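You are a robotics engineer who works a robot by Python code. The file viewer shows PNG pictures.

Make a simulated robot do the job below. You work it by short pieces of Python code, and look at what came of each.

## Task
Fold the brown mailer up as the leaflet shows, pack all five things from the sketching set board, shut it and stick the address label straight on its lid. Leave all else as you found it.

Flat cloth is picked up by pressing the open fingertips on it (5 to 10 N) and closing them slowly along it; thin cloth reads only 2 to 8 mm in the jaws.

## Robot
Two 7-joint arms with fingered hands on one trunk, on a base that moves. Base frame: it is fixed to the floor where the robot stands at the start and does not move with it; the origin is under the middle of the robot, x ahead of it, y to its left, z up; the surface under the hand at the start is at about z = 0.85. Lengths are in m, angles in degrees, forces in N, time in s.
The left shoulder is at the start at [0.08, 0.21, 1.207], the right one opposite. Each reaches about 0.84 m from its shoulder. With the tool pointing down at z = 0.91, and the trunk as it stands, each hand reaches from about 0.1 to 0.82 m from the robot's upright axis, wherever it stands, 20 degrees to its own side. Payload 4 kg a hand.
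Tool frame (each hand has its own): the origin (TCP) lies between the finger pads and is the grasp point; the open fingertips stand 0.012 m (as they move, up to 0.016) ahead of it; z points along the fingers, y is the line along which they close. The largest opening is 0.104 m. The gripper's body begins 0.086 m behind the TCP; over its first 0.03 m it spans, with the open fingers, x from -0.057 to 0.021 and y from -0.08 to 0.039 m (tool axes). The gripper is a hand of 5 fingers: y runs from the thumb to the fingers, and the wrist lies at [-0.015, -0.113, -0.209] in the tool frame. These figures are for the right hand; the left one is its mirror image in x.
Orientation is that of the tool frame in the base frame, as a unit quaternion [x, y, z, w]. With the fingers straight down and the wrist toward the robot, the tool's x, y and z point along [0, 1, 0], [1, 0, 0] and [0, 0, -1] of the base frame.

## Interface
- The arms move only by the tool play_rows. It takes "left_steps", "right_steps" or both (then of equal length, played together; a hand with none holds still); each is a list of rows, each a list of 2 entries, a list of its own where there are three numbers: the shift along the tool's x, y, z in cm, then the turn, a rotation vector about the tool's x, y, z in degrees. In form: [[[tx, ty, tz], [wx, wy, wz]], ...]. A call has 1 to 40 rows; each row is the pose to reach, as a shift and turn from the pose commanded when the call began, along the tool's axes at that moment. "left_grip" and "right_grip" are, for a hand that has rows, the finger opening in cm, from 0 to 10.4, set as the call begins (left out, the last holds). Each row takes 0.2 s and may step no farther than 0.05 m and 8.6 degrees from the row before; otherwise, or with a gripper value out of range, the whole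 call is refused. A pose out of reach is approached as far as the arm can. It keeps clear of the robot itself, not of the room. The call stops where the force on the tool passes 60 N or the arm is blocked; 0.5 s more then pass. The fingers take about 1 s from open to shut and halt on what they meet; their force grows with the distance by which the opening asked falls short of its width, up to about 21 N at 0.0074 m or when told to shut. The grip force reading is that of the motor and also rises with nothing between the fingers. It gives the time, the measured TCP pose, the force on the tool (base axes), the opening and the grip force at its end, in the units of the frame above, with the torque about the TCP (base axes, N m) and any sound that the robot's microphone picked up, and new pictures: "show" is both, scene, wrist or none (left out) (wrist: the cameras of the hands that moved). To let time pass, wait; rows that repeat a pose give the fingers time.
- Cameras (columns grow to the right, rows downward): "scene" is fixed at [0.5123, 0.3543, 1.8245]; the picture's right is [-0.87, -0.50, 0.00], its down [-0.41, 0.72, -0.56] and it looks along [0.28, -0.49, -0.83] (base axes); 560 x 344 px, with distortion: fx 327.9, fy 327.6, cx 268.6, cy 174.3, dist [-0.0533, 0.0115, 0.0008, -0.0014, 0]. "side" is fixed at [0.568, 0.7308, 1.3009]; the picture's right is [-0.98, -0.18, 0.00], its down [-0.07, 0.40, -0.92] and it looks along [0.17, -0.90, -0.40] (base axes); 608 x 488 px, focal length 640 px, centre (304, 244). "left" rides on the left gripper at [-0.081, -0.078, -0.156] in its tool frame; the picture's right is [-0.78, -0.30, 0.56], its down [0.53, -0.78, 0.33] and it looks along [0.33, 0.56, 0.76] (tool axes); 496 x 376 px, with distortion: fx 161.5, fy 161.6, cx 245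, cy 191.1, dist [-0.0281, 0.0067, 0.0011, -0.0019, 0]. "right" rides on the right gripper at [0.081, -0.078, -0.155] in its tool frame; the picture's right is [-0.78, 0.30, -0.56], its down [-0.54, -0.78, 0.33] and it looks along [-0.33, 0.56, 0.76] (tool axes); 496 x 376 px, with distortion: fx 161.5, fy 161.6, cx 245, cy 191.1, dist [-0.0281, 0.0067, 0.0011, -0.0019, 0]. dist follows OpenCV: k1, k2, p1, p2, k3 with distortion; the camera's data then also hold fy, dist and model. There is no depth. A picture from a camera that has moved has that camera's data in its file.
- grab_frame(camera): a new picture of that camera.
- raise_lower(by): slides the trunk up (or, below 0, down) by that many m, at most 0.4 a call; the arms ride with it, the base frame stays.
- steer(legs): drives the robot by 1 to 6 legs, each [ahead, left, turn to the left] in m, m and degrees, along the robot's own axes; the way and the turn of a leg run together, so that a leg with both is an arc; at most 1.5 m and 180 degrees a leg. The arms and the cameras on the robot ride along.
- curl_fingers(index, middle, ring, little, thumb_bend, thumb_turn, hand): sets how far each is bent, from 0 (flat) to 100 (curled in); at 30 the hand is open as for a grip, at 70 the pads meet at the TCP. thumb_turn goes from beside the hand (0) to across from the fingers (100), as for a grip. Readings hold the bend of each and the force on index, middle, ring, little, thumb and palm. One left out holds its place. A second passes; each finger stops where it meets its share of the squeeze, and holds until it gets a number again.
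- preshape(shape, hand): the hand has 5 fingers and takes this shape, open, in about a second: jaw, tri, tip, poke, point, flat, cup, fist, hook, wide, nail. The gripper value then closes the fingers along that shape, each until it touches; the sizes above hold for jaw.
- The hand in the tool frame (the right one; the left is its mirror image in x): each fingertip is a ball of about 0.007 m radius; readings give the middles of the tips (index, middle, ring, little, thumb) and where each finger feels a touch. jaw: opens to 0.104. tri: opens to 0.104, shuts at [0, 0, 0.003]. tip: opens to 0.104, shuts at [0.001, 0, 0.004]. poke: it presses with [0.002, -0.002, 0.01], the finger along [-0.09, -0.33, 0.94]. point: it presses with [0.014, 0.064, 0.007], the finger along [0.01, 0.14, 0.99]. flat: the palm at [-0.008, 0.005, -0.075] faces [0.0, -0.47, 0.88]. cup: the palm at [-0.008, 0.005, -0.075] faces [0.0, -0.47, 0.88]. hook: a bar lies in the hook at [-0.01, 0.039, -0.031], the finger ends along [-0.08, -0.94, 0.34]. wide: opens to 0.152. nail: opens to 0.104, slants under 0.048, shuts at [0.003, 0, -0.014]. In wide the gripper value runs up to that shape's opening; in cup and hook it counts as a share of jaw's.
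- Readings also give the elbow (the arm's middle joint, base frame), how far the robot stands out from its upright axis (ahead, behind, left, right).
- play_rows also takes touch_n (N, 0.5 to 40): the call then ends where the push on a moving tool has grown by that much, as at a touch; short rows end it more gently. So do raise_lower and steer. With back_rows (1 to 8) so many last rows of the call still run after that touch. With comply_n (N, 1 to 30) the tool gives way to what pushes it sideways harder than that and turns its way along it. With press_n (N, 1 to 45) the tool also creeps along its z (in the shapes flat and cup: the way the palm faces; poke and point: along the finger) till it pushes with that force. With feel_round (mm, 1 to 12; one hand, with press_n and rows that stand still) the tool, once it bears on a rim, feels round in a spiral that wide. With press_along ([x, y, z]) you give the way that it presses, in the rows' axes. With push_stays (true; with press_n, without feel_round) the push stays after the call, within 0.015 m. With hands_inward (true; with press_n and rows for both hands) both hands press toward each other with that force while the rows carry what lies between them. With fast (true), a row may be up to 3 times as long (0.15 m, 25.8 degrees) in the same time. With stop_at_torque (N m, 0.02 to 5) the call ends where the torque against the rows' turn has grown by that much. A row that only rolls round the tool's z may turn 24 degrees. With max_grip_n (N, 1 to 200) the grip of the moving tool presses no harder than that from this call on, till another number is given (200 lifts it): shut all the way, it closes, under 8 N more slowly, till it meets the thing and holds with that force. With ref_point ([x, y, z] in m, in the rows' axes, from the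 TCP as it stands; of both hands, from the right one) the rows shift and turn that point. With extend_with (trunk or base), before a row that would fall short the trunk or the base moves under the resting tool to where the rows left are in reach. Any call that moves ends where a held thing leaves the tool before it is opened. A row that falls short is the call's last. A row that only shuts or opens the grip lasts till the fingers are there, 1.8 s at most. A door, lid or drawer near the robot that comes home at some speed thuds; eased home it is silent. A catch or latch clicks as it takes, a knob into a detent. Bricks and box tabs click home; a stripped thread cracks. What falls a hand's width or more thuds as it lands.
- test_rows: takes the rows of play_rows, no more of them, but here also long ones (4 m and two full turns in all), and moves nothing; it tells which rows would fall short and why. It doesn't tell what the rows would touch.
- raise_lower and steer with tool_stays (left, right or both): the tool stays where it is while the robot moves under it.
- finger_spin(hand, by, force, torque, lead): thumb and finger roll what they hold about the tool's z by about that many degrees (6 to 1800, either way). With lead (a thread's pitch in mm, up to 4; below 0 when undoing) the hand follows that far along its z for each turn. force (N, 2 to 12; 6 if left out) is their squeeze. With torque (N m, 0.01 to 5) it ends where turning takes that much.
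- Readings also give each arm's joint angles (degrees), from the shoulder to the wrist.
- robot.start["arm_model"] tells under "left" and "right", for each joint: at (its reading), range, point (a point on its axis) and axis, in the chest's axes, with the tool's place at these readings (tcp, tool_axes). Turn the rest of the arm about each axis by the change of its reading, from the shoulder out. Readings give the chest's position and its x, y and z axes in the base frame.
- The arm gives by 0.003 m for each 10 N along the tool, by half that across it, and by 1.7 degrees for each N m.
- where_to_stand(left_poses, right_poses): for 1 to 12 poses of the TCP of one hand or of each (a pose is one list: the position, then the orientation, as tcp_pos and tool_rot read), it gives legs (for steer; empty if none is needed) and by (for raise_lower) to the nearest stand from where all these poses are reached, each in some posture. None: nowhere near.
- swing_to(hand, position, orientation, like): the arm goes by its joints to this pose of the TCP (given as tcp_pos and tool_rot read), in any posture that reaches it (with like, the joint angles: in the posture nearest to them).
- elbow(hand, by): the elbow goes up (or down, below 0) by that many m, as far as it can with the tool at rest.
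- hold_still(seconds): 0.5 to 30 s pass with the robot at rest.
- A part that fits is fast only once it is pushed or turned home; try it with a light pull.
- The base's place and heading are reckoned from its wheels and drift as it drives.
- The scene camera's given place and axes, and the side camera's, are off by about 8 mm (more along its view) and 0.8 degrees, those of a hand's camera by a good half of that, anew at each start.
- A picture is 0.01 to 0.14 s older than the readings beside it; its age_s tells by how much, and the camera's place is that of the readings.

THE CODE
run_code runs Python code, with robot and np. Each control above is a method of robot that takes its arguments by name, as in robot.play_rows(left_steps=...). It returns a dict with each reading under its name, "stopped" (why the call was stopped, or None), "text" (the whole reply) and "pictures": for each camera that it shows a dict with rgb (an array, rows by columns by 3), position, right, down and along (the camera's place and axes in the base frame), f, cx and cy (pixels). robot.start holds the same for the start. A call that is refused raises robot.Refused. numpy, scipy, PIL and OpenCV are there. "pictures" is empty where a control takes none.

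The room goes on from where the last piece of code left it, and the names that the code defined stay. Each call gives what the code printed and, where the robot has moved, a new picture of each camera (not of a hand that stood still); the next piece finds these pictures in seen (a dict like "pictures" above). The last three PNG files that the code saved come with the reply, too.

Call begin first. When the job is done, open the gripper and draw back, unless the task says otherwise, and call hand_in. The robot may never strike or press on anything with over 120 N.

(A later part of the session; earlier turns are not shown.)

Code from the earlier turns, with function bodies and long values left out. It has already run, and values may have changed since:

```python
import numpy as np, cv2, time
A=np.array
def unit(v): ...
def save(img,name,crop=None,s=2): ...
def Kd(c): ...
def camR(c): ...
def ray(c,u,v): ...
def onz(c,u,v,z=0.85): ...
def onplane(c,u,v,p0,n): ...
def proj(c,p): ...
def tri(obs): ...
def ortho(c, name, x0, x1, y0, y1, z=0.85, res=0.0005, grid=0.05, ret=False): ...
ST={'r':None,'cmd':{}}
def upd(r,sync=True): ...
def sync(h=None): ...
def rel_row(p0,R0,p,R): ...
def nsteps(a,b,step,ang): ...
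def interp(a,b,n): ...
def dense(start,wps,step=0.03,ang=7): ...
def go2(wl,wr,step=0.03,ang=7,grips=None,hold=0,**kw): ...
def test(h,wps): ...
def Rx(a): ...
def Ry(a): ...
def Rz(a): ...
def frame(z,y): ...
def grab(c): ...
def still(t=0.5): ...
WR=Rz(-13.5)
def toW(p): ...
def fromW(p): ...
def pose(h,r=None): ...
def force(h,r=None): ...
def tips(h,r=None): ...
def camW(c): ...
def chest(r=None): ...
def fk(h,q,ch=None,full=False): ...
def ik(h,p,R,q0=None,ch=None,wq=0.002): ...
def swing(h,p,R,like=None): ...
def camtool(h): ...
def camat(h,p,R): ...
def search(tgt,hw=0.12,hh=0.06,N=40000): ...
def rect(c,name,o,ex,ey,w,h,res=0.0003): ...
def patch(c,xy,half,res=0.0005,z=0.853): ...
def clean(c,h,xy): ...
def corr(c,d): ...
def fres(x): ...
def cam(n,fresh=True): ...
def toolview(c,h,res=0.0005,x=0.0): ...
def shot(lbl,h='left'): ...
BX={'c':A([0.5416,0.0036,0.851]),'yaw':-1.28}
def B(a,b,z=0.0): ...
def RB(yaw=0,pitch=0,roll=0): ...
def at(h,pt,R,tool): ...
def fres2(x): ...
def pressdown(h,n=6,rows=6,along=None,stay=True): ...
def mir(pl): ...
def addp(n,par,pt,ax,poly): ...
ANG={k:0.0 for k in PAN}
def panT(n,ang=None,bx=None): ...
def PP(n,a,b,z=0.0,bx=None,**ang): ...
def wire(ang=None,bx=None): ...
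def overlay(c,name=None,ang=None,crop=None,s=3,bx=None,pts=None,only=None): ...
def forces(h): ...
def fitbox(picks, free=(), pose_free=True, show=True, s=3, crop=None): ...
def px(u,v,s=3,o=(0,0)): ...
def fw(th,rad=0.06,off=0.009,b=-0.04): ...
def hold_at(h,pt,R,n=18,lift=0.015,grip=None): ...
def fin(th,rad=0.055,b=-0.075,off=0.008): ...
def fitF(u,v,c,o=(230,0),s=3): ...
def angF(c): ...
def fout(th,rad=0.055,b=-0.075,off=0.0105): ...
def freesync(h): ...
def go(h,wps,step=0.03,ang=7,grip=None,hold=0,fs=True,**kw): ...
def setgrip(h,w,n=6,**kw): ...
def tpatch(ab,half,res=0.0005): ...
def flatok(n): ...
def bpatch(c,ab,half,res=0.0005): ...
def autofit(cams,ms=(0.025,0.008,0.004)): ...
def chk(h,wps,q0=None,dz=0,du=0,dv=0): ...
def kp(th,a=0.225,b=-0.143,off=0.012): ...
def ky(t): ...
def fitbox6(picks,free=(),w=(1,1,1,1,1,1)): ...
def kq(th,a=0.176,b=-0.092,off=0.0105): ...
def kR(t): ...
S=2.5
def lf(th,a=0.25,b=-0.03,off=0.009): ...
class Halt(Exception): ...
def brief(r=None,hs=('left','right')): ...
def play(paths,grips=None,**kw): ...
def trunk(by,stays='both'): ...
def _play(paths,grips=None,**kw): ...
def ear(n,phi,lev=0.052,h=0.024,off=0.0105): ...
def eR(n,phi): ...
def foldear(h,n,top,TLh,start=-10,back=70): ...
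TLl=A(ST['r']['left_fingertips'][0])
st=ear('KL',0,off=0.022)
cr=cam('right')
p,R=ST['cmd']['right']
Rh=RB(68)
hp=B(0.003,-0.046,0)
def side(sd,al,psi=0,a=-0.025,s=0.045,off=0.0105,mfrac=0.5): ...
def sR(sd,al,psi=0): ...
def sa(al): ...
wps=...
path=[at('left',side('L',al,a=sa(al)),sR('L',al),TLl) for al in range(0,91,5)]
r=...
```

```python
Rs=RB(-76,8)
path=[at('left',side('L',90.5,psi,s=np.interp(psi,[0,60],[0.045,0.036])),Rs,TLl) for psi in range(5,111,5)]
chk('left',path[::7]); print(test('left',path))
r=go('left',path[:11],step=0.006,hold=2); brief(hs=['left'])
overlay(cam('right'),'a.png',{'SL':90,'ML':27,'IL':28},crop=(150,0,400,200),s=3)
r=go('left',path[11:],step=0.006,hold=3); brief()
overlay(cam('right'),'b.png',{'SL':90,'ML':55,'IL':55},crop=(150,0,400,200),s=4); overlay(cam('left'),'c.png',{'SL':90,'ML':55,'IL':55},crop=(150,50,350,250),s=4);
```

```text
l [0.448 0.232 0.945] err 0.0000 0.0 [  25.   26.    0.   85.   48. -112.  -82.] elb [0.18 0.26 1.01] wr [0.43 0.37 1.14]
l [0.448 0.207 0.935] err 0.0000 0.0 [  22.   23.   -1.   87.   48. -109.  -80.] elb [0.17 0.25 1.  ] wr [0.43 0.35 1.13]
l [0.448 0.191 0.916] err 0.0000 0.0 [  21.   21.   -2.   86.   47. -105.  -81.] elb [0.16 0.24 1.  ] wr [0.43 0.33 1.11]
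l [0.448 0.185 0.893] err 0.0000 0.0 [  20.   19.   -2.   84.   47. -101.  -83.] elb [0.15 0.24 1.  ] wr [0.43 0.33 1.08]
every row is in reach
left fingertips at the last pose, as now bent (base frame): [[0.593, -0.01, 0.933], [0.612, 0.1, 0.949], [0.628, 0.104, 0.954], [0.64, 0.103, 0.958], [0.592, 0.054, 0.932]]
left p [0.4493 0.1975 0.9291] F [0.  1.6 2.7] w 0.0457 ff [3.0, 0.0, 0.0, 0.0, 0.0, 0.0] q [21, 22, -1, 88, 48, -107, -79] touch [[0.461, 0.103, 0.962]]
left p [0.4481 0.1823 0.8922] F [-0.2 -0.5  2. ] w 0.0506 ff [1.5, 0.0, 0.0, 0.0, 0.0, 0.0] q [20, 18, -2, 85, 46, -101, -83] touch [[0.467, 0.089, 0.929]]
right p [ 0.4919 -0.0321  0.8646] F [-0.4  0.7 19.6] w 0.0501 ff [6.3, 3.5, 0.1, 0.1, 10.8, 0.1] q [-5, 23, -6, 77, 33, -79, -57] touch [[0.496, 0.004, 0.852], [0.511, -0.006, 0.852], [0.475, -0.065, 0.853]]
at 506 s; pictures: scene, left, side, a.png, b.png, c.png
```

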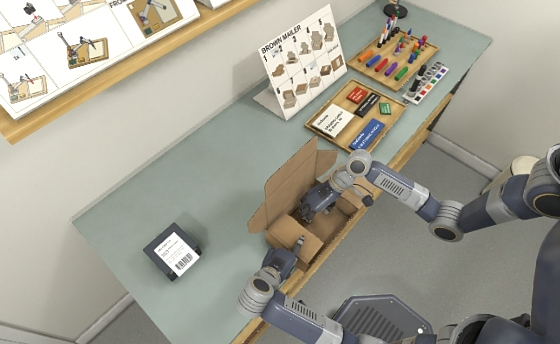

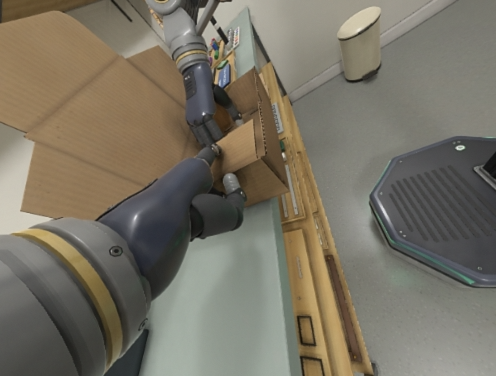

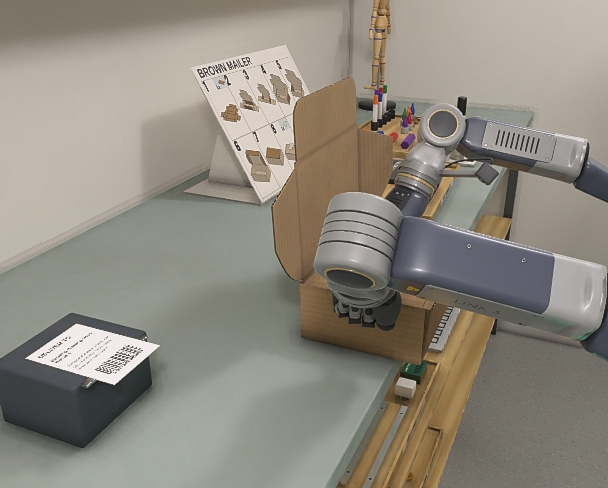

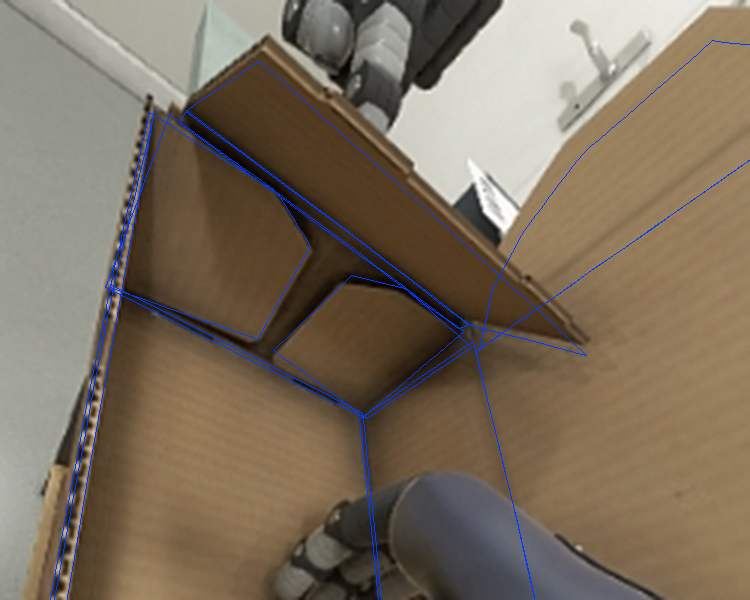

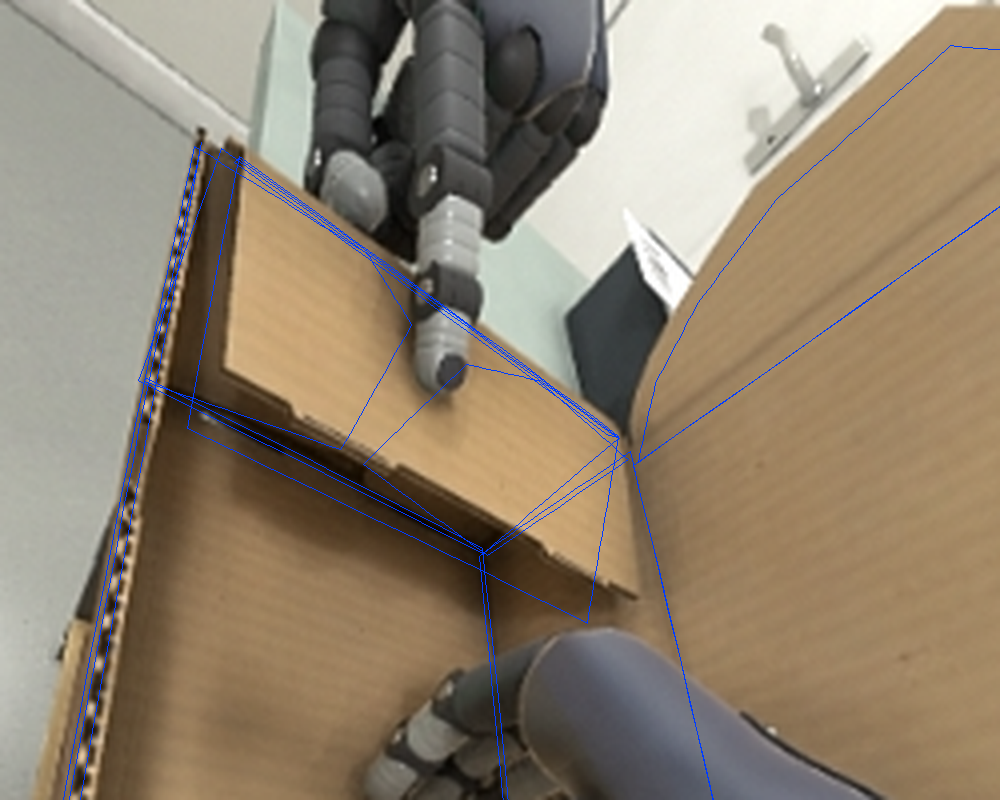

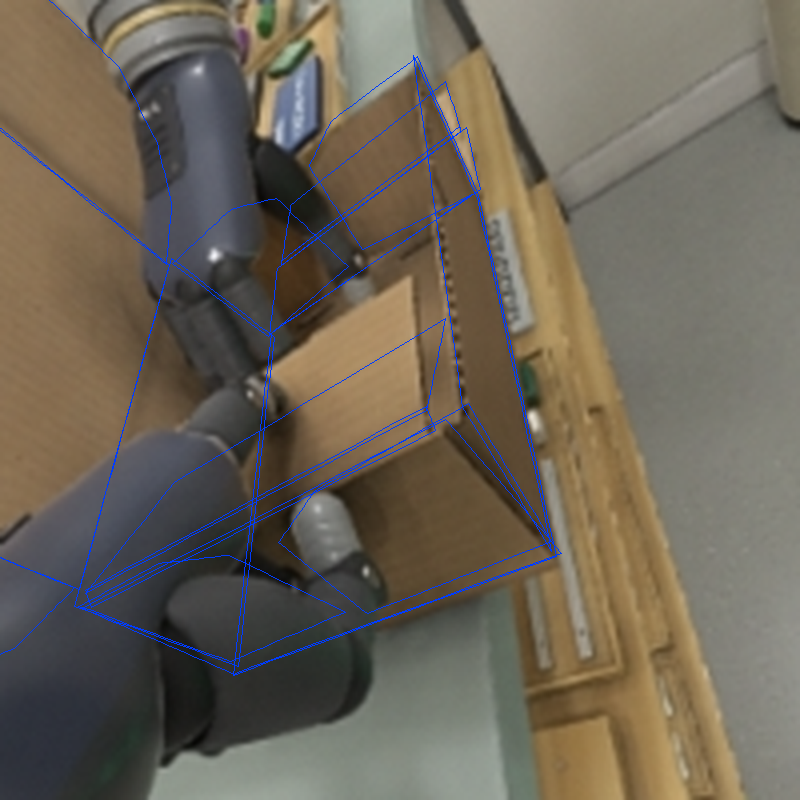

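```python
path=[at('left',side('L',90.5,psi,s=0.04),Rs,TLl) for psi in range(100,39,-10)]+[at('left',side('L',al,35,s=0.04),Rs,TLl) for al in range(85,49,-5)]+[at('left',side('L',50,35,s=0.04,off=0.04),Rs,TLl)]
print(test('left',path))
r=go('left',path,step=0.008,hold=3); brief(hs=['left'])
cr=cam('right'); cl=cam('left'); cs=cam('side')
an={'SL':55,'ML':25,'IL':25}
overlay(cr,'b.png',an,crop=(150,0,400,200),s=4); overlay(cl,'c.png',an,s=2.5);
```

```text
every row is in reach
left fingertips at the last pose, as now bent (base frame): [[0.631, 0.124, 0.961], [0.643, 0.234, 0.975], [0.659, 0.238, 0.98], [0.671, 0.237, 0.984], [0.622, 0.189, 0.959]]
left p [0.4472 0.3254 0.92  ] F [ 0.1  0.1 -0. ] w 0.0458 ff [0.0, 0.0, 0.1, 0.0, 0.0, 0.0] q [35, 32, 2, 72, 45, -115, -96] touch []
at 512 s; pictures: scene, left, side, b.png, c.png
```

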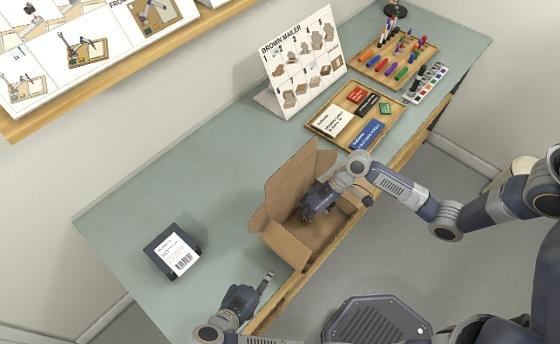

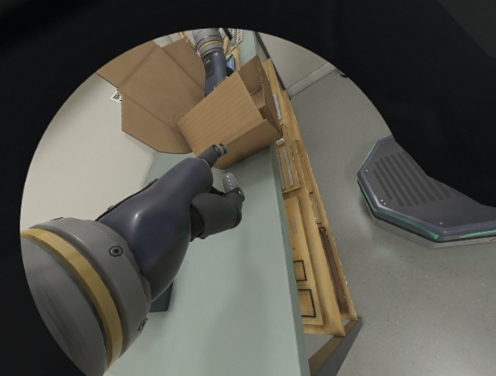

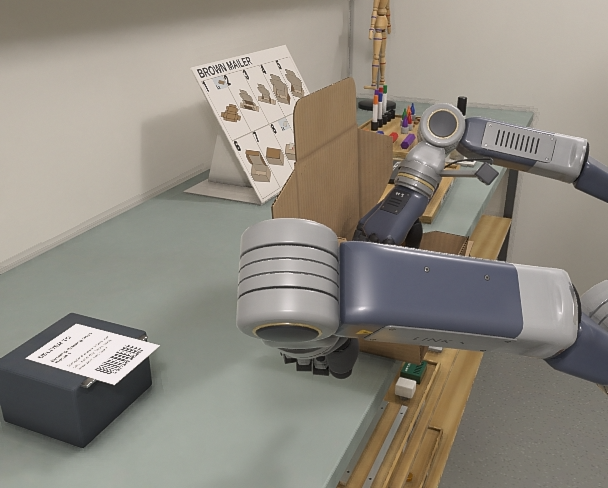

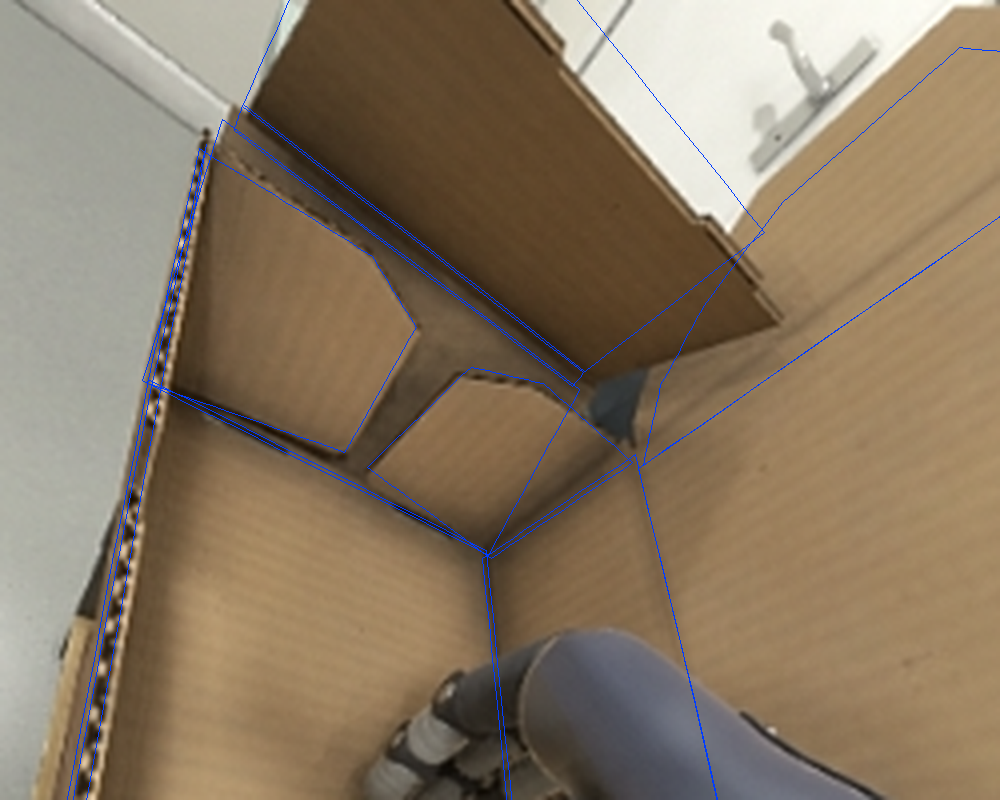

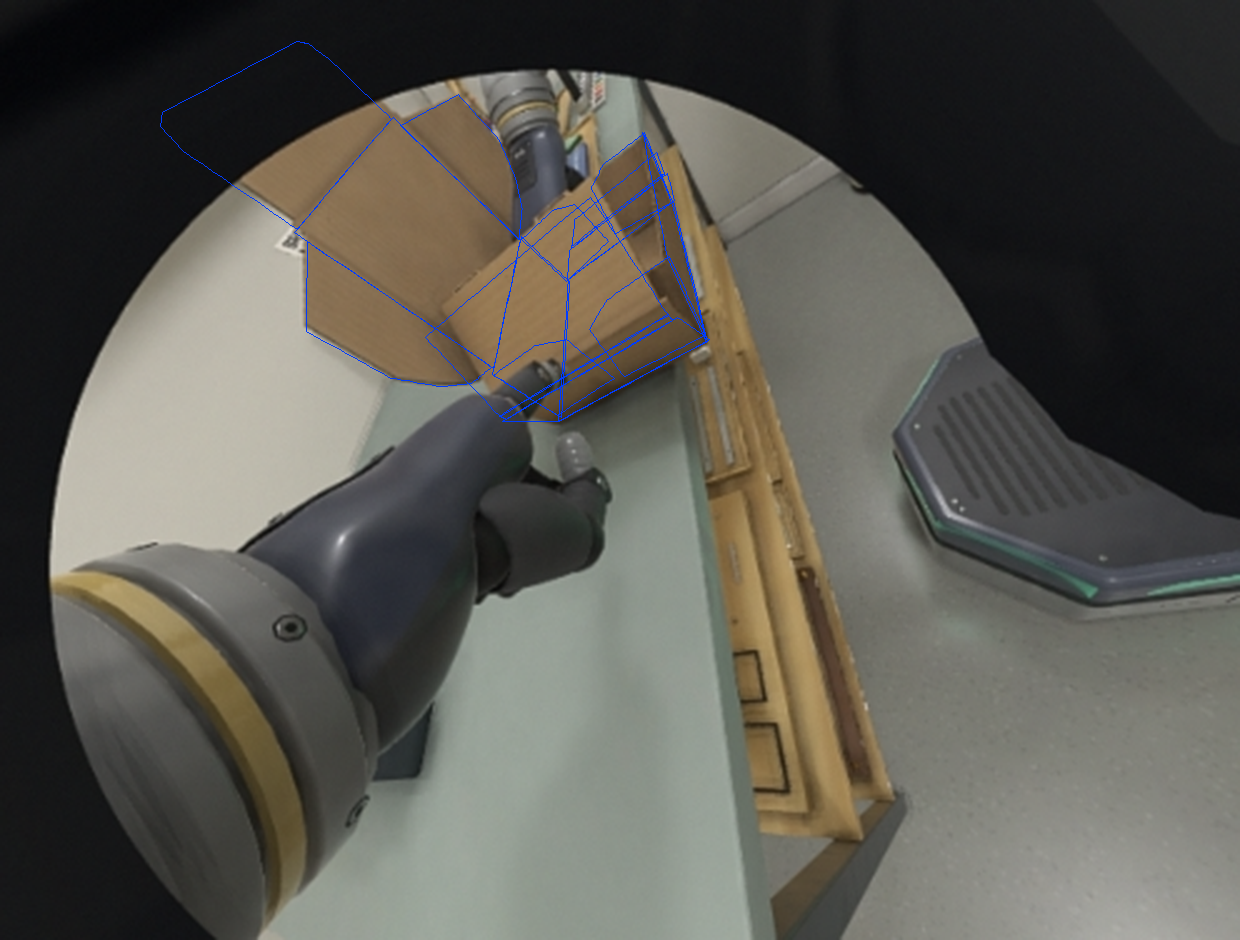

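```python
ANG.update(SL=60,ML=31,IL=31)
fitbox([(cr,'IL',.0735,.2846,0,*px(780,322,4,(150,0))),(cl,'IL',.0735,.2846,0,*px(443,310,S)),(cl,'SL',.0805,.2016,0,*px(478,381,S)),(cl,'SL',-.0805,.2016,0,*px(668,300,S))],['SL','IL'],pose_free=False)
r=upd(robot.raise_lower(by=0.05,tool_stays='both')); brief()
sync('left'); p,R=ST['cmd']['left']
r=go('left',[(p+A([0,0.0,0.03]),RB(-80,20))],step=0.02)
upd(robot.preshape(shape='jaw',hand='left')); r=setgrip('left',7.0,n=5); print(r['left_fingertips'],r['left_grip_width'])
TJ=A(r['left_fingertips'][1])
al0=ANG['SL']; ps0=ANG['ML']+ANG['IL']
Rj=RB(-85,20)
pre=[at('left',side('L',al0,ps0,a=-0.003,s=0.05,off=0.035),Rj,TJ)]
path=[at('left',side('L',al,ps0,a=-0.003,s=0.05),Rj,TJ) for al in np.linspace(al0,90,7)]+[at('left',side('L',90,ps,a=-0.003,s=0.05),Rj,TJ) for ps in np.linspace(ps0,105,8)[1:]]
chk('left',pre+path[::4]); print(test('left',pre+path))
```

```text
box [0.4858 0.0127 0.8535] yaw 0.45 {'SL': np.float64(68.4), 'IL': np.float64(26.3)} res [ 2.4  0.9 -0.1 -2.1  7.6  8.1  0.3 -3. ]
left p [0.4467 0.3243 0.9187] F [-0.2 -0.5  0.2] w 0.0458 ff [0.0, 0.0, 0.0, 0.0, 0.1, 0.1] q [37, 30, 0, 66, 44, -109, -102] touch []
right p [ 0.4919 -0.0321  0.8646] F [-2.   0.1 21. ] w 0.0501 ff [3.8, 7.7, 0.2, 0.1, 10.0, 0.0] q [-5, 21, -6, 70, 35, -72, -62] touch [[0.495, 0.003, 0.853], [0.512, -0.007, 0.853], [0.475, -0.065, 0.852]]
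[[-0.0064, 0.0421, 0.0031], [0.0114, 0.0416, 0.0044], [0.0275, 0.0425, -0.0001], [0.0417, 0.0404, -0.0121], [-0.0003, -0.0421, 0.0027]] 0.068
l [0.466 0.202 0.981] err 0.0000 0.0 [  26.   30.   -3.   70.   60. -110.  -91.] elb [0.19 0.27 1.07] wr [0.46 0.38 1.14]
l [0.467 0.182 0.967] err 0.0000 0.0 [  24.   28.   -4.   70.   60. -107.  -91.] elb [0.19 0.26 1.06] wr [0.46 0.36 1.12]
l [0.467 0.151 0.964] err 0.0000 0.0 [  20.   26.   -5.   73.   60. -103.  -88.] elb [0.18 0.25 1.06] wr [0.46 0.33 1.12]
l [0.467 0.128 0.95 ] err 0.0000 0.0 [ 18.  24.  -6.  72.  60. -99. -88.] elb [0.18 0.24 1.06] wr [0.47 0.31 1.11]
l [0.467 0.12  0.926] err 0.0000 0.0 [ 17.  23.  -6.  69.  59. -96. -92.] elb [0.17 0.24 1.05] wr [0.47 0.3  1.08]
every row is in reach
left fingertips at the last pose, as now bent (base frame): [[0.595, -0.021, 0.931], [0.612, -0.024, 0.931], [0.629, -0.026, 0.935], [0.643, -0.022, 0.946], [0.612, 0.057, 0.903]]
at 518 s; pictures: scene, left, side
```

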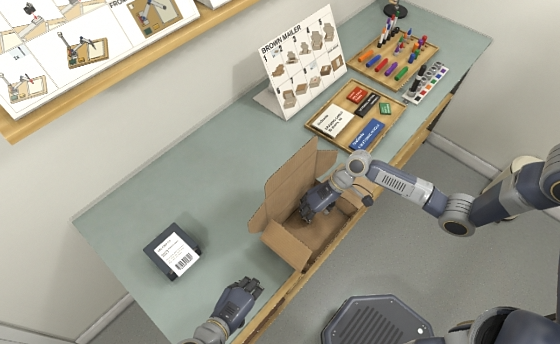

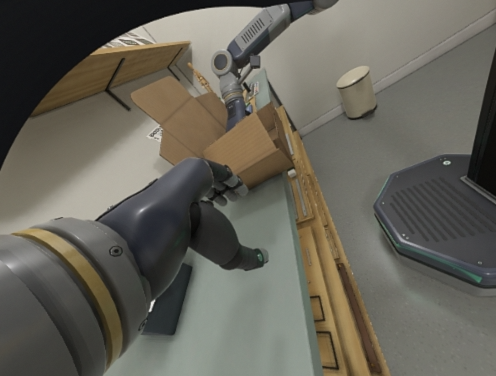

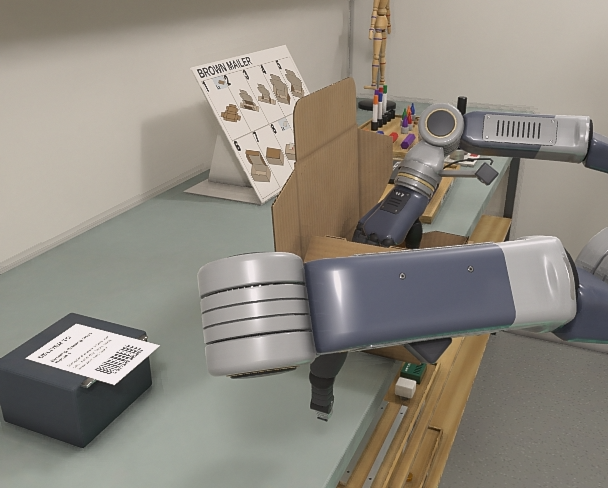

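```python
r=go('left',[(pre[0][0]+A([0,0.03,0.01]),Rj)]+pre,step=0.015)
r=go('left',path,step=0.006,hold=3); brief(); print(tips('left'))
ANG.update(SL=90,ML=52,IL=53)
overlay(cam('right'),'b.png',crop=(150,0,400,200),s=4); overlay(cam('left'),'c.png',crop=(150,50,400,300),s=3.5);
```

```text
left p [0.4662 0.1198 0.9214] F [-0.2 -0.4  1.2] w 0.0678 ff [0.1, 1.6, 0.0, 0.0, 0.1, 0.1] q [20, 22, -10, 69, 60, -95, -92] touch [[0.485, 0.078, 0.925]]
right p [ 0.4928 -0.0326  0.8646] F [-1.1  0.4 20.1] w 0.0496 ff [9.5, 2.5, 0.0, 0.0, 9.3, 0.0] q [-6, 21, -6, 70, 34, -71, -62] touch [[0.496, 0.003, 0.853], [0.513, -0.008, 0.853], [0.475, -0.065, 0.853]]
[[0.4638 0.0788 0.9329]
 [0.4815 0.0805 0.9315]
 [0.4975 0.0828 0.936 ]
 [0.511  0.0902 0.9466]
 [0.4614 0.1593 0.904 ]]
at 527 s; pictures: scene, left, side, b.png, c.png
```

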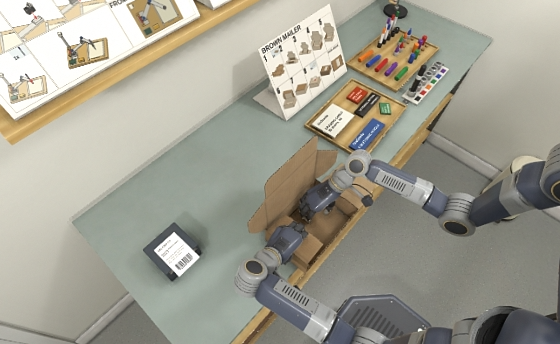

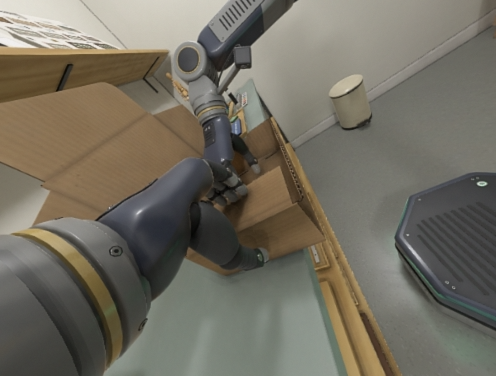

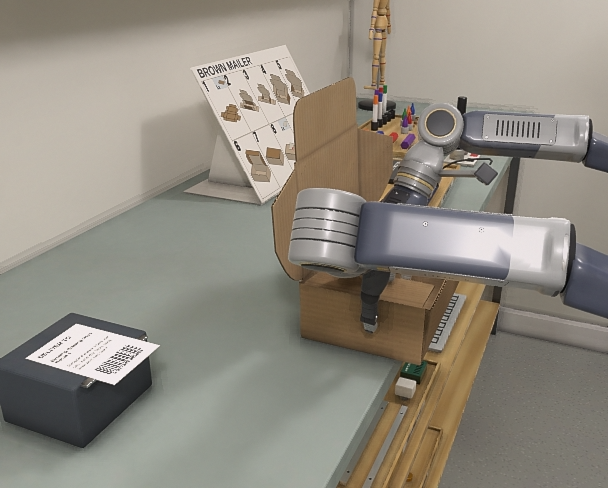

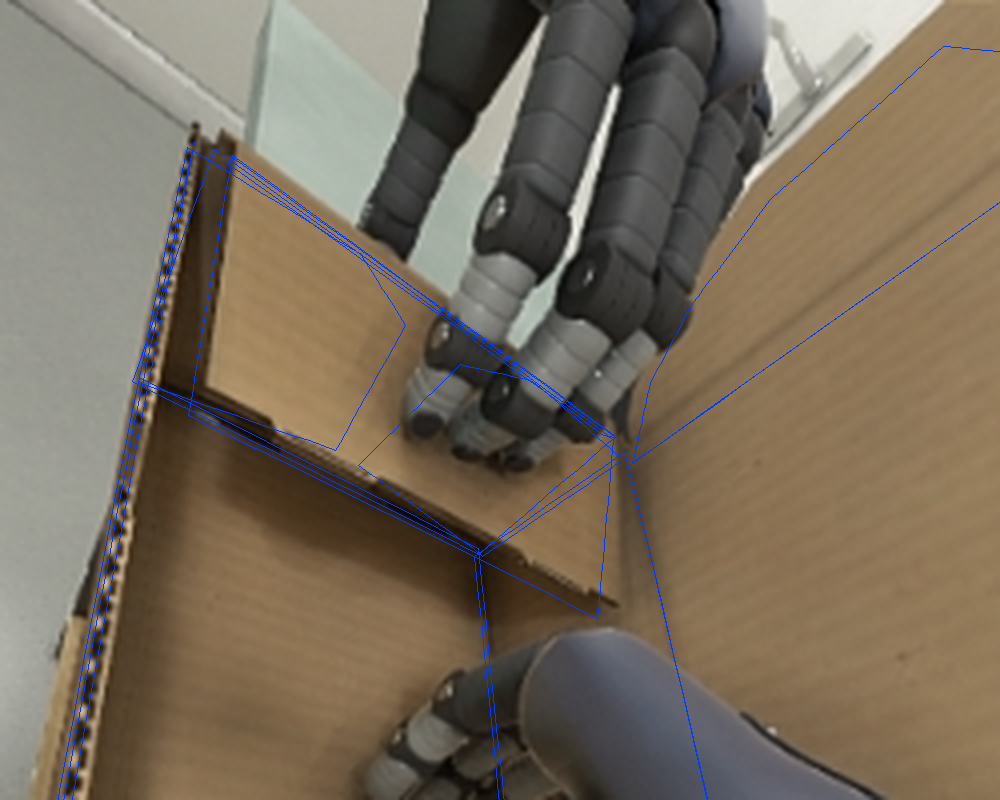

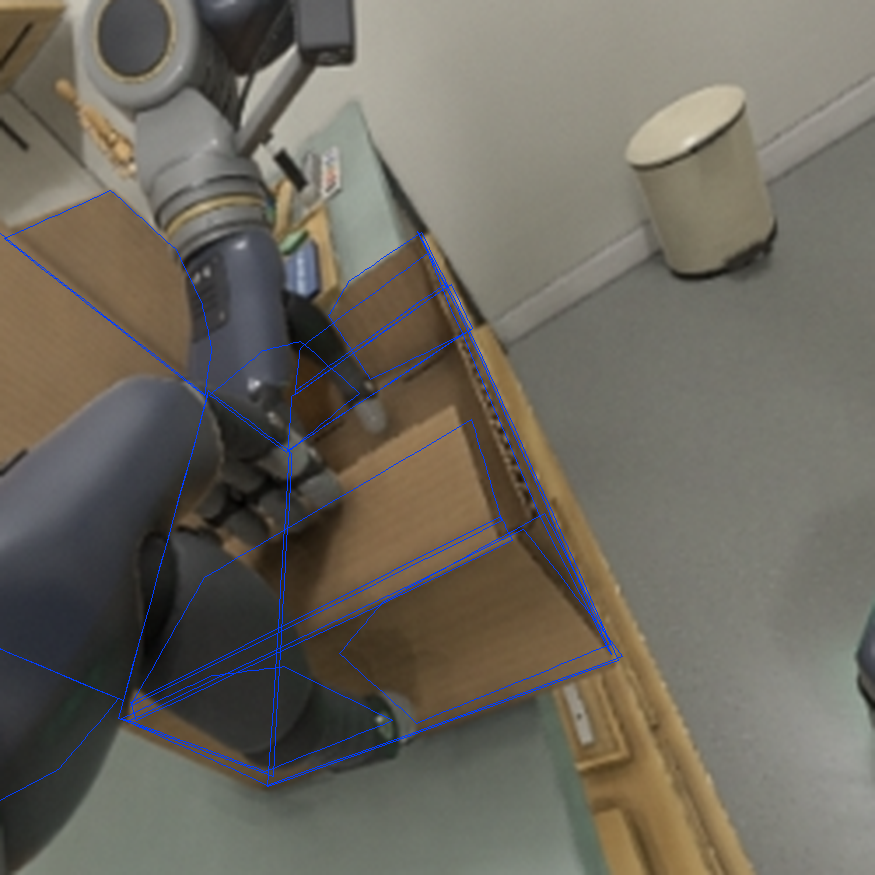

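```python
def pinchpose(sd,psi,yawm=86,s=0.05,a=-0.012):
    sg=1 if sd=='L' else -1
    Fp=side(sd,90,psi,a=a,s=s,off=0.0105)
    Fb=Rz(-BX['yaw'])@(Fp-BX['c'])
    tz=np.interp(psi,[105,135,160,180],[0.050,0.044,0.035,0.029]); tb=np.interp(psi,[105,118],[0.145,0.1335])
    Tb=A([a,sg*tb,tz]); d=Fb-Tb
    pitch=np.degrees(np.arctan2(d[2],abs(d[1]))); R=RB(-sg*yawm,pitch)
    mid=B(*((Fb+Tb)/2))
    return (mid-R@A([0,0,0.0035]),R),(np.linalg.norm(d)-0.0155)*100,pitch
for psi in (115,125,135,145):
    ps,w,pt=pinchpose('L',psi)
    r=go('left',[ps],step=0.003,ang=2,grip=max(w,0),hold=2,max_grip_n=12,fs=False)
    tb=(tips('left')-BX['c'])@Rz(BX['yaw'])
    print(psi,'w %.1f pitch %.0f'%(w,pt),r['left_grip_width'],forces('left'),'mid',tb[1].round(3),'thumb',tb[4].round(3))
ANG.update(ML=72,IL=73)
overlay(cam('right'),'b.png',crop=(150,0,400,200),s=4); overlay(cam('left'),'c.png',crop=(150,50,400,300),s=3.5);
```

```text
115 w 5.4 pitch 16 0.0539 (array([-0.3, -0.8,  1.7]), [0.1, 1.5, 0.0, 0.1, 0.4, 0.0]) mid [0.001 0.069 0.068] thumb [-0.015  0.136  0.049]
125 w 4.7 pitch 11 0.0458 (array([-1. ,  1.6,  3.5]), [0.2, 1.0, 0.7, 0.1, 2.2, 0.0]) mid [0.002 0.074 0.061] thumb [-0.013  0.132  0.049]
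135 w 4.2 pitch 6 0.0428 (array([0.1, 0.2, 3.6]), [0.2, 1.9, 0.0, 0.0, 1.6, 0.0]) mid [0.001 0.076 0.052] thumb [-0.014  0.135  0.047]
145 w 3.7 pitch 2 0.0349 (array([-0. ,  1.8,  4.1]), [0.6, 1.7, 0.0, 0.0, 4.0, 0.0]) mid [0.001 0.085 0.044] thumb [-0.012  0.133  0.044]
at 534 s; pictures: scene, left, side, b.png, c.png
```

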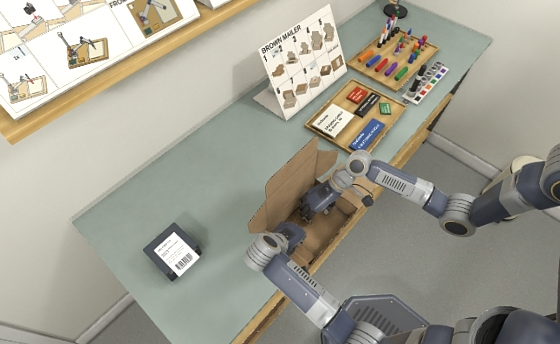

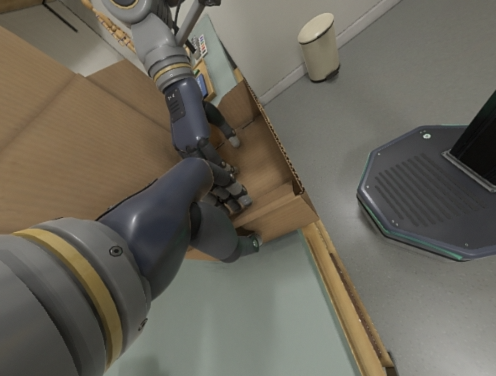

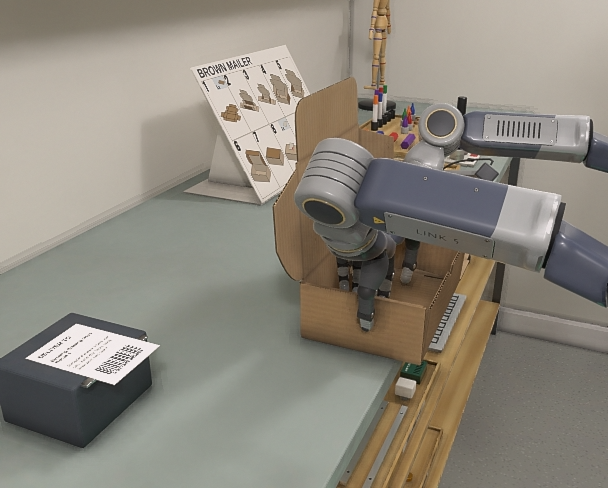

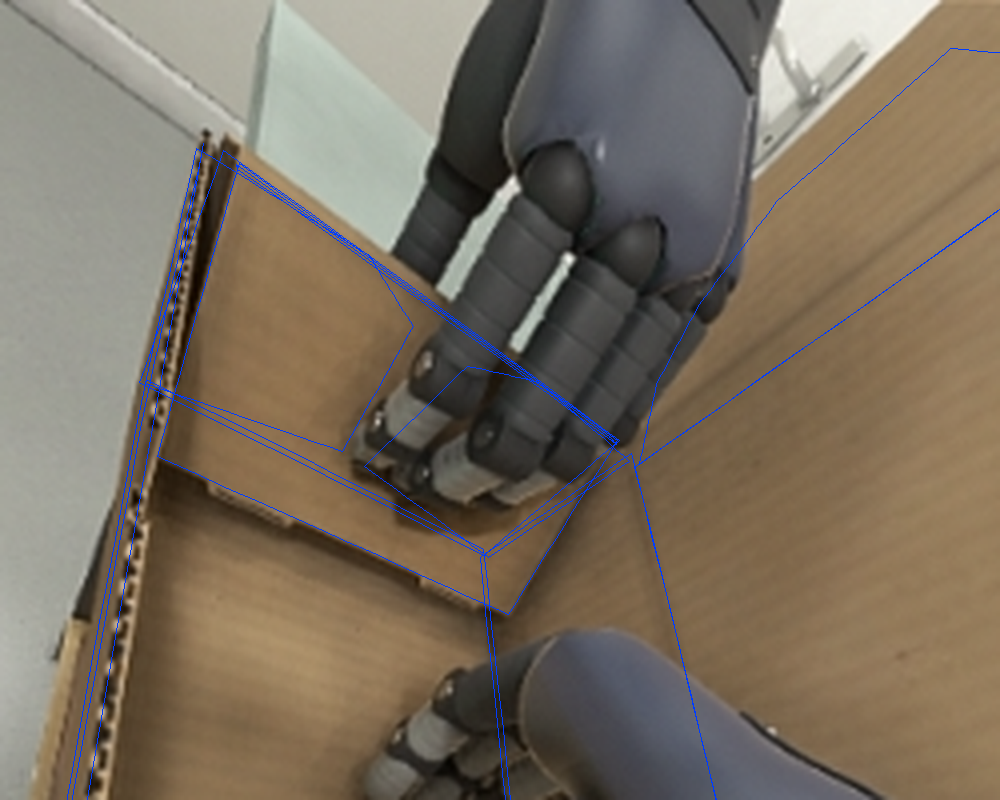

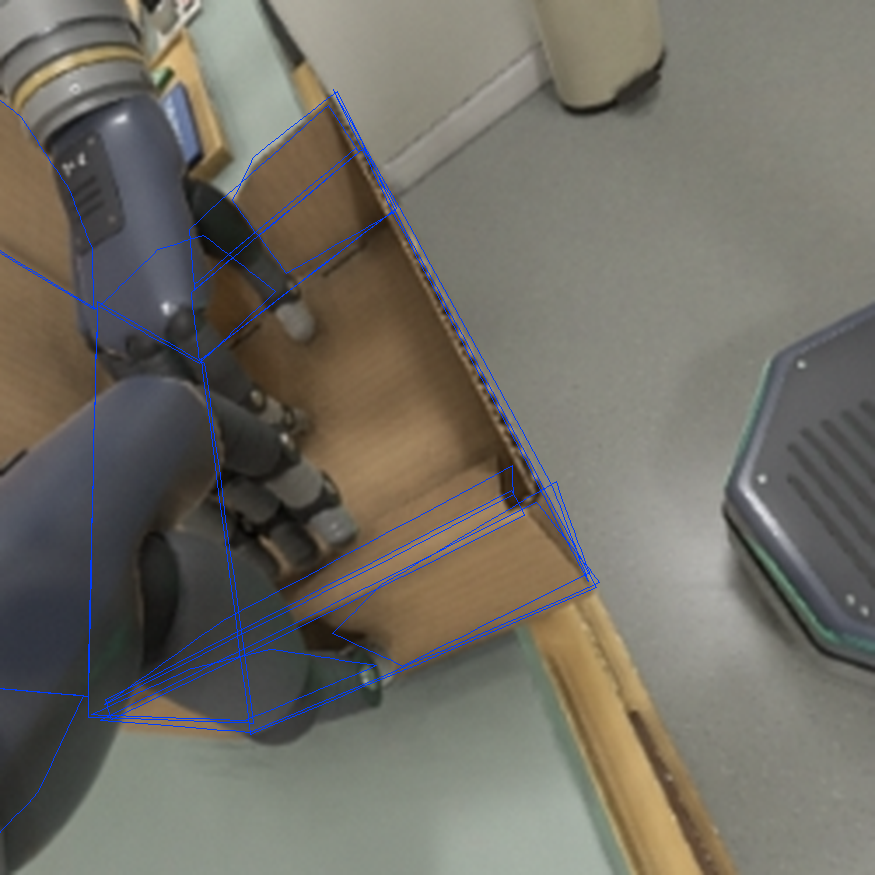

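```python
for psi in (155,163,170,176,180):
    ps,w,pt=pinchpose('L',psi)
    r=go('left',[ps],step=0.003,ang=2,grip=max(w,0),hold=3,max_grip_n=15,fs=False)
    tb=(tips('left')-BX['c'])@Rz(BX['yaw'])
    print(psi,'w %.1f pitch %.0f'%(w,pt),r['left_grip_width'],forces('left'),'mid',tb[1].round(3),'thumb',tb[4].round(3))
r=setgrip('left',0,n=5,max_grip_n=20); print(r['left_grip_width'],forces('left')); print([l for l in r['text'].split('\n') if not l.startswith(('left_','right_'))])
ANG.update(ML=90,IL=90,F=88,K=87,FL=90,KL=90)
overlay(cam('right'),'b.png',crop=(150,0,400,200),s=4); overlay(cam('left'),'c.png',crop=(150,50,400,300),s=3.5);
```

```text
155 w 3.0 pitch -1 0.0309 (array([0.3, 1.2, 3.2]), [0.6, 1.0, 0.1, 0.0, 2.0, 0.0]) mid [0.002 0.089 0.037] thumb [-0.012  0.134  0.038]
163 w 2.4 pitch -3 0.0275 (array([-0.2,  1.9,  2.8]), [1.3, 0.4, 0.1, 0.0, 3.2, 0.0]) mid [0.001 0.094 0.035] thumb [-0.013  0.133  0.039]
170 w 1.9 pitch -5 0.0228 (array([-0.6,  0.4,  7.6]), [6.7, 3.2, 0.2, 0.0, 9.6, 0.1]) mid [0.001 0.098 0.033] thumb [-0.013  0.133  0.038]
176 w 1.4 pitch -6 0.0223 (array([ 0.3, -3.3,  8.6]), [9.8, 5.3, 1.6, 0.1, 12.3, 0.0]) mid [0.002 0.098 0.033] thumb [-0.012  0.133  0.038]
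!! left off by 0.009 | None
180 w 1.0 pitch -6 0.022 (array([-1.9, -3.4, 11.8]), [10.2, 7.1, 2.0, 0.0, 12.6, 0.2]) mid [0.002 0.098 0.032] thumb [-0.012  0.133  0.039]
0.0208 (array([-2. , -2.9, 11.6]), [13.1, 6.0, 1.7, 0.0, 16.1, 0.1])
['time_s: 541.9', "left joints allow a turn about the tool's z of: [110.0, -240.0]", 'trunk travel left (down, up): [-0.712, 0.128]', 'robot x, y, heading: [0.1246, 0.011, -13.7]', 'stands out: [0.56, 0.27, 0.295, 0.281]', 'chest position: [0.1242, 0.0125, 1.3382]', 'chest axes: [[0.9717, -0.2362, 0.0008], [0.2362, 0.9717, 0.0002], [-0.0008, 0.0, 1.0]]']
at 542 s; pictures: scene, left, side, b.png, c.png
```

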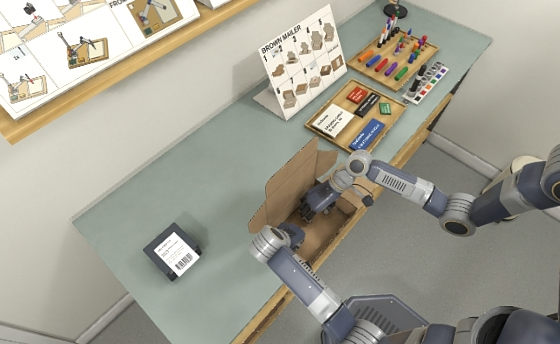

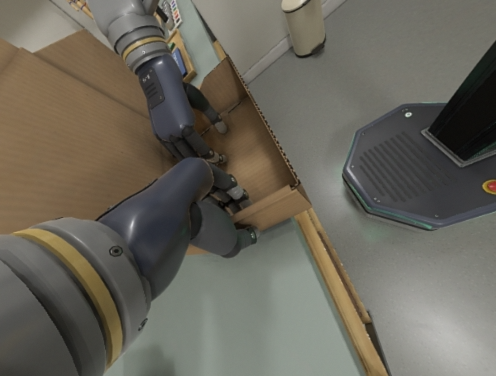

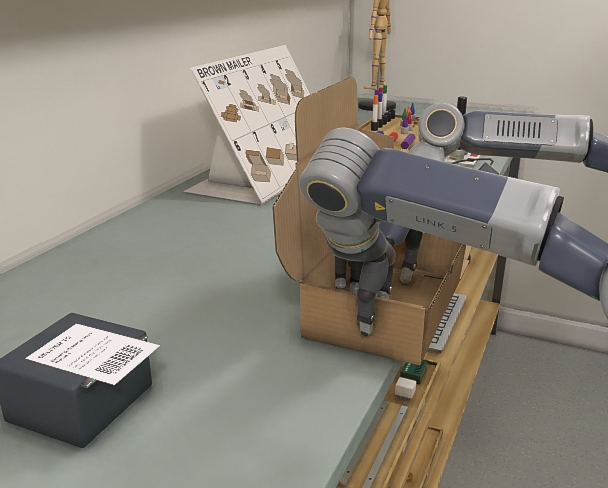

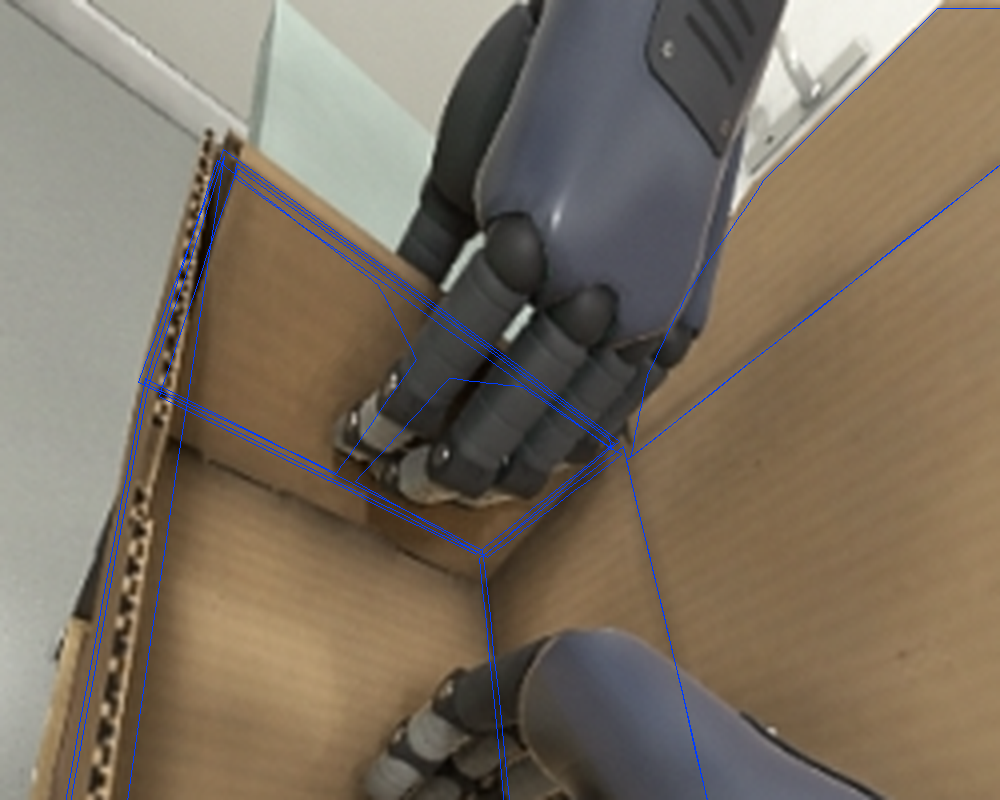

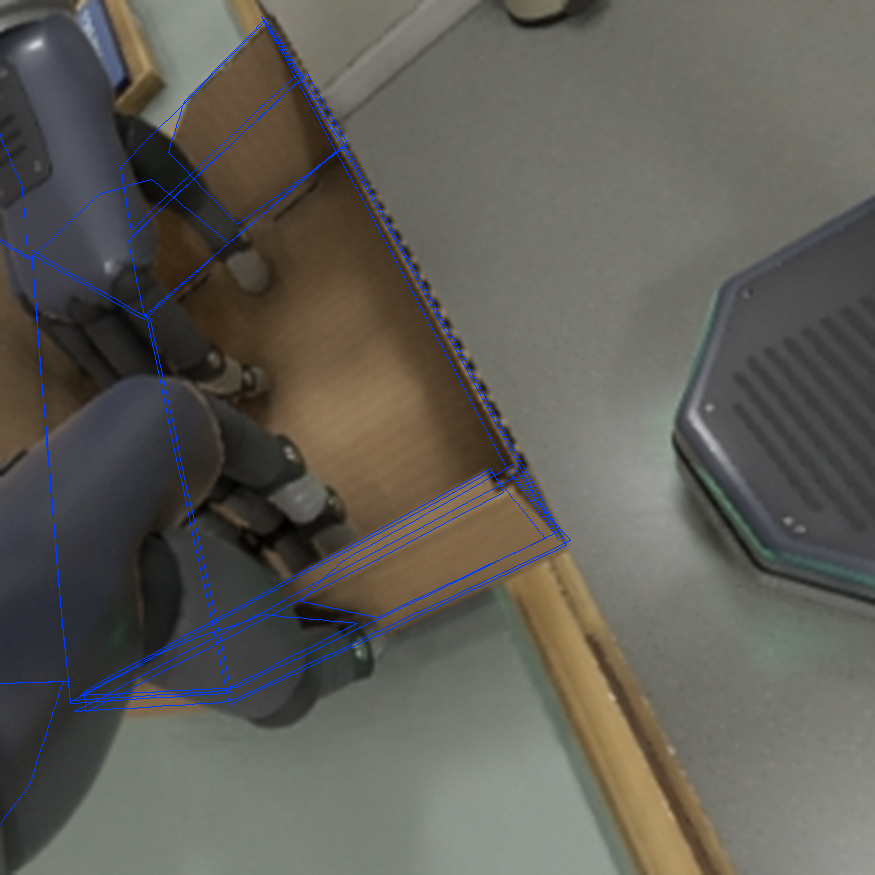

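```python
p,R=ST['cmd']['left']; print(p,pose('left')[0]); brief()
for dz in (0.003,0.006,0.009,0.012):
    r=go('left',[(p+A([0,0,dz]),R)],step=0.002,hold=3,fs=False)
    tb=(tips('left')-BX['c'])@Rz(BX['yaw'])
    print(dz,r['left_grip_width'],np.round(A(r['left_mean force'])@WR,1),r['left_finger forces'],'mid',tb[1].round(3),'thumb',tb[4].round(3))
    if r['left_grip_width']<0.013 or r['left_mean force'][2]<-3: break
overlay(cam('right'),'b.png',crop=(150,0,400,200),s=4);
```

```text
[0.4729 0.133  0.8845] [0.4744 0.129  0.8912]
left p [0.4744 0.129  0.8912] F [-2.  -3.4 12. ] w 0.0208 ff [13.1, 6.0, 1.7, 0.0, 16.1, 0.1] q [14, 25, -19, 72, 39, -92, -80] touch [[0.471, 0.117, 0.885], [0.489, 0.116, 0.881], [0.503, 0.118, 0.887], [0.472, 0.14, 0.889]]
right p [ 0.4925 -0.0334  0.8653] F [ 0.1  1.2 19.6] w 0.0505 ff [4.3, 3.9, 0.1, 0.0, 11.0, 0.1] q [-6, 21, -6, 69, 35, -71, -62] touch [[0.496, 0.001, 0.854], [0.512, -0.008, 0.854], [0.475, -0.066, 0.855]]
0.003 0.0202 [ 0.3 -3.2  6.3] [12.6, 5.4, 2.3, 0.1, 15.9, 0.0] mid [0.002 0.101 0.032] thumb [-0.011  0.132  0.038]
0.006 0.0199 [ 1.1 -4.   1.9] [11.8, 5.2, 2.3, 0.0, 15.0, 0.1] mid [0.001 0.101 0.033] thumb [-0.012  0.133  0.038]
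0.009 0.0195 [ 1.3 -3.5  0. ] [10.4, 4.5, 2.2, 0.0, 14.5, 0.0] mid [0.001 0.102 0.033] thumb [-0.012  0.133  0.038]
0.012 0.0148 [ 1.  -2.2 -1.8] [9.0, 5.2, 1.5, 0.5, 15.0, 0.0] mid [0.001 0.104 0.036] thumb [-0.012  0.133  0.041]
at 547 s; pictures: scene, left, side, b.png
```

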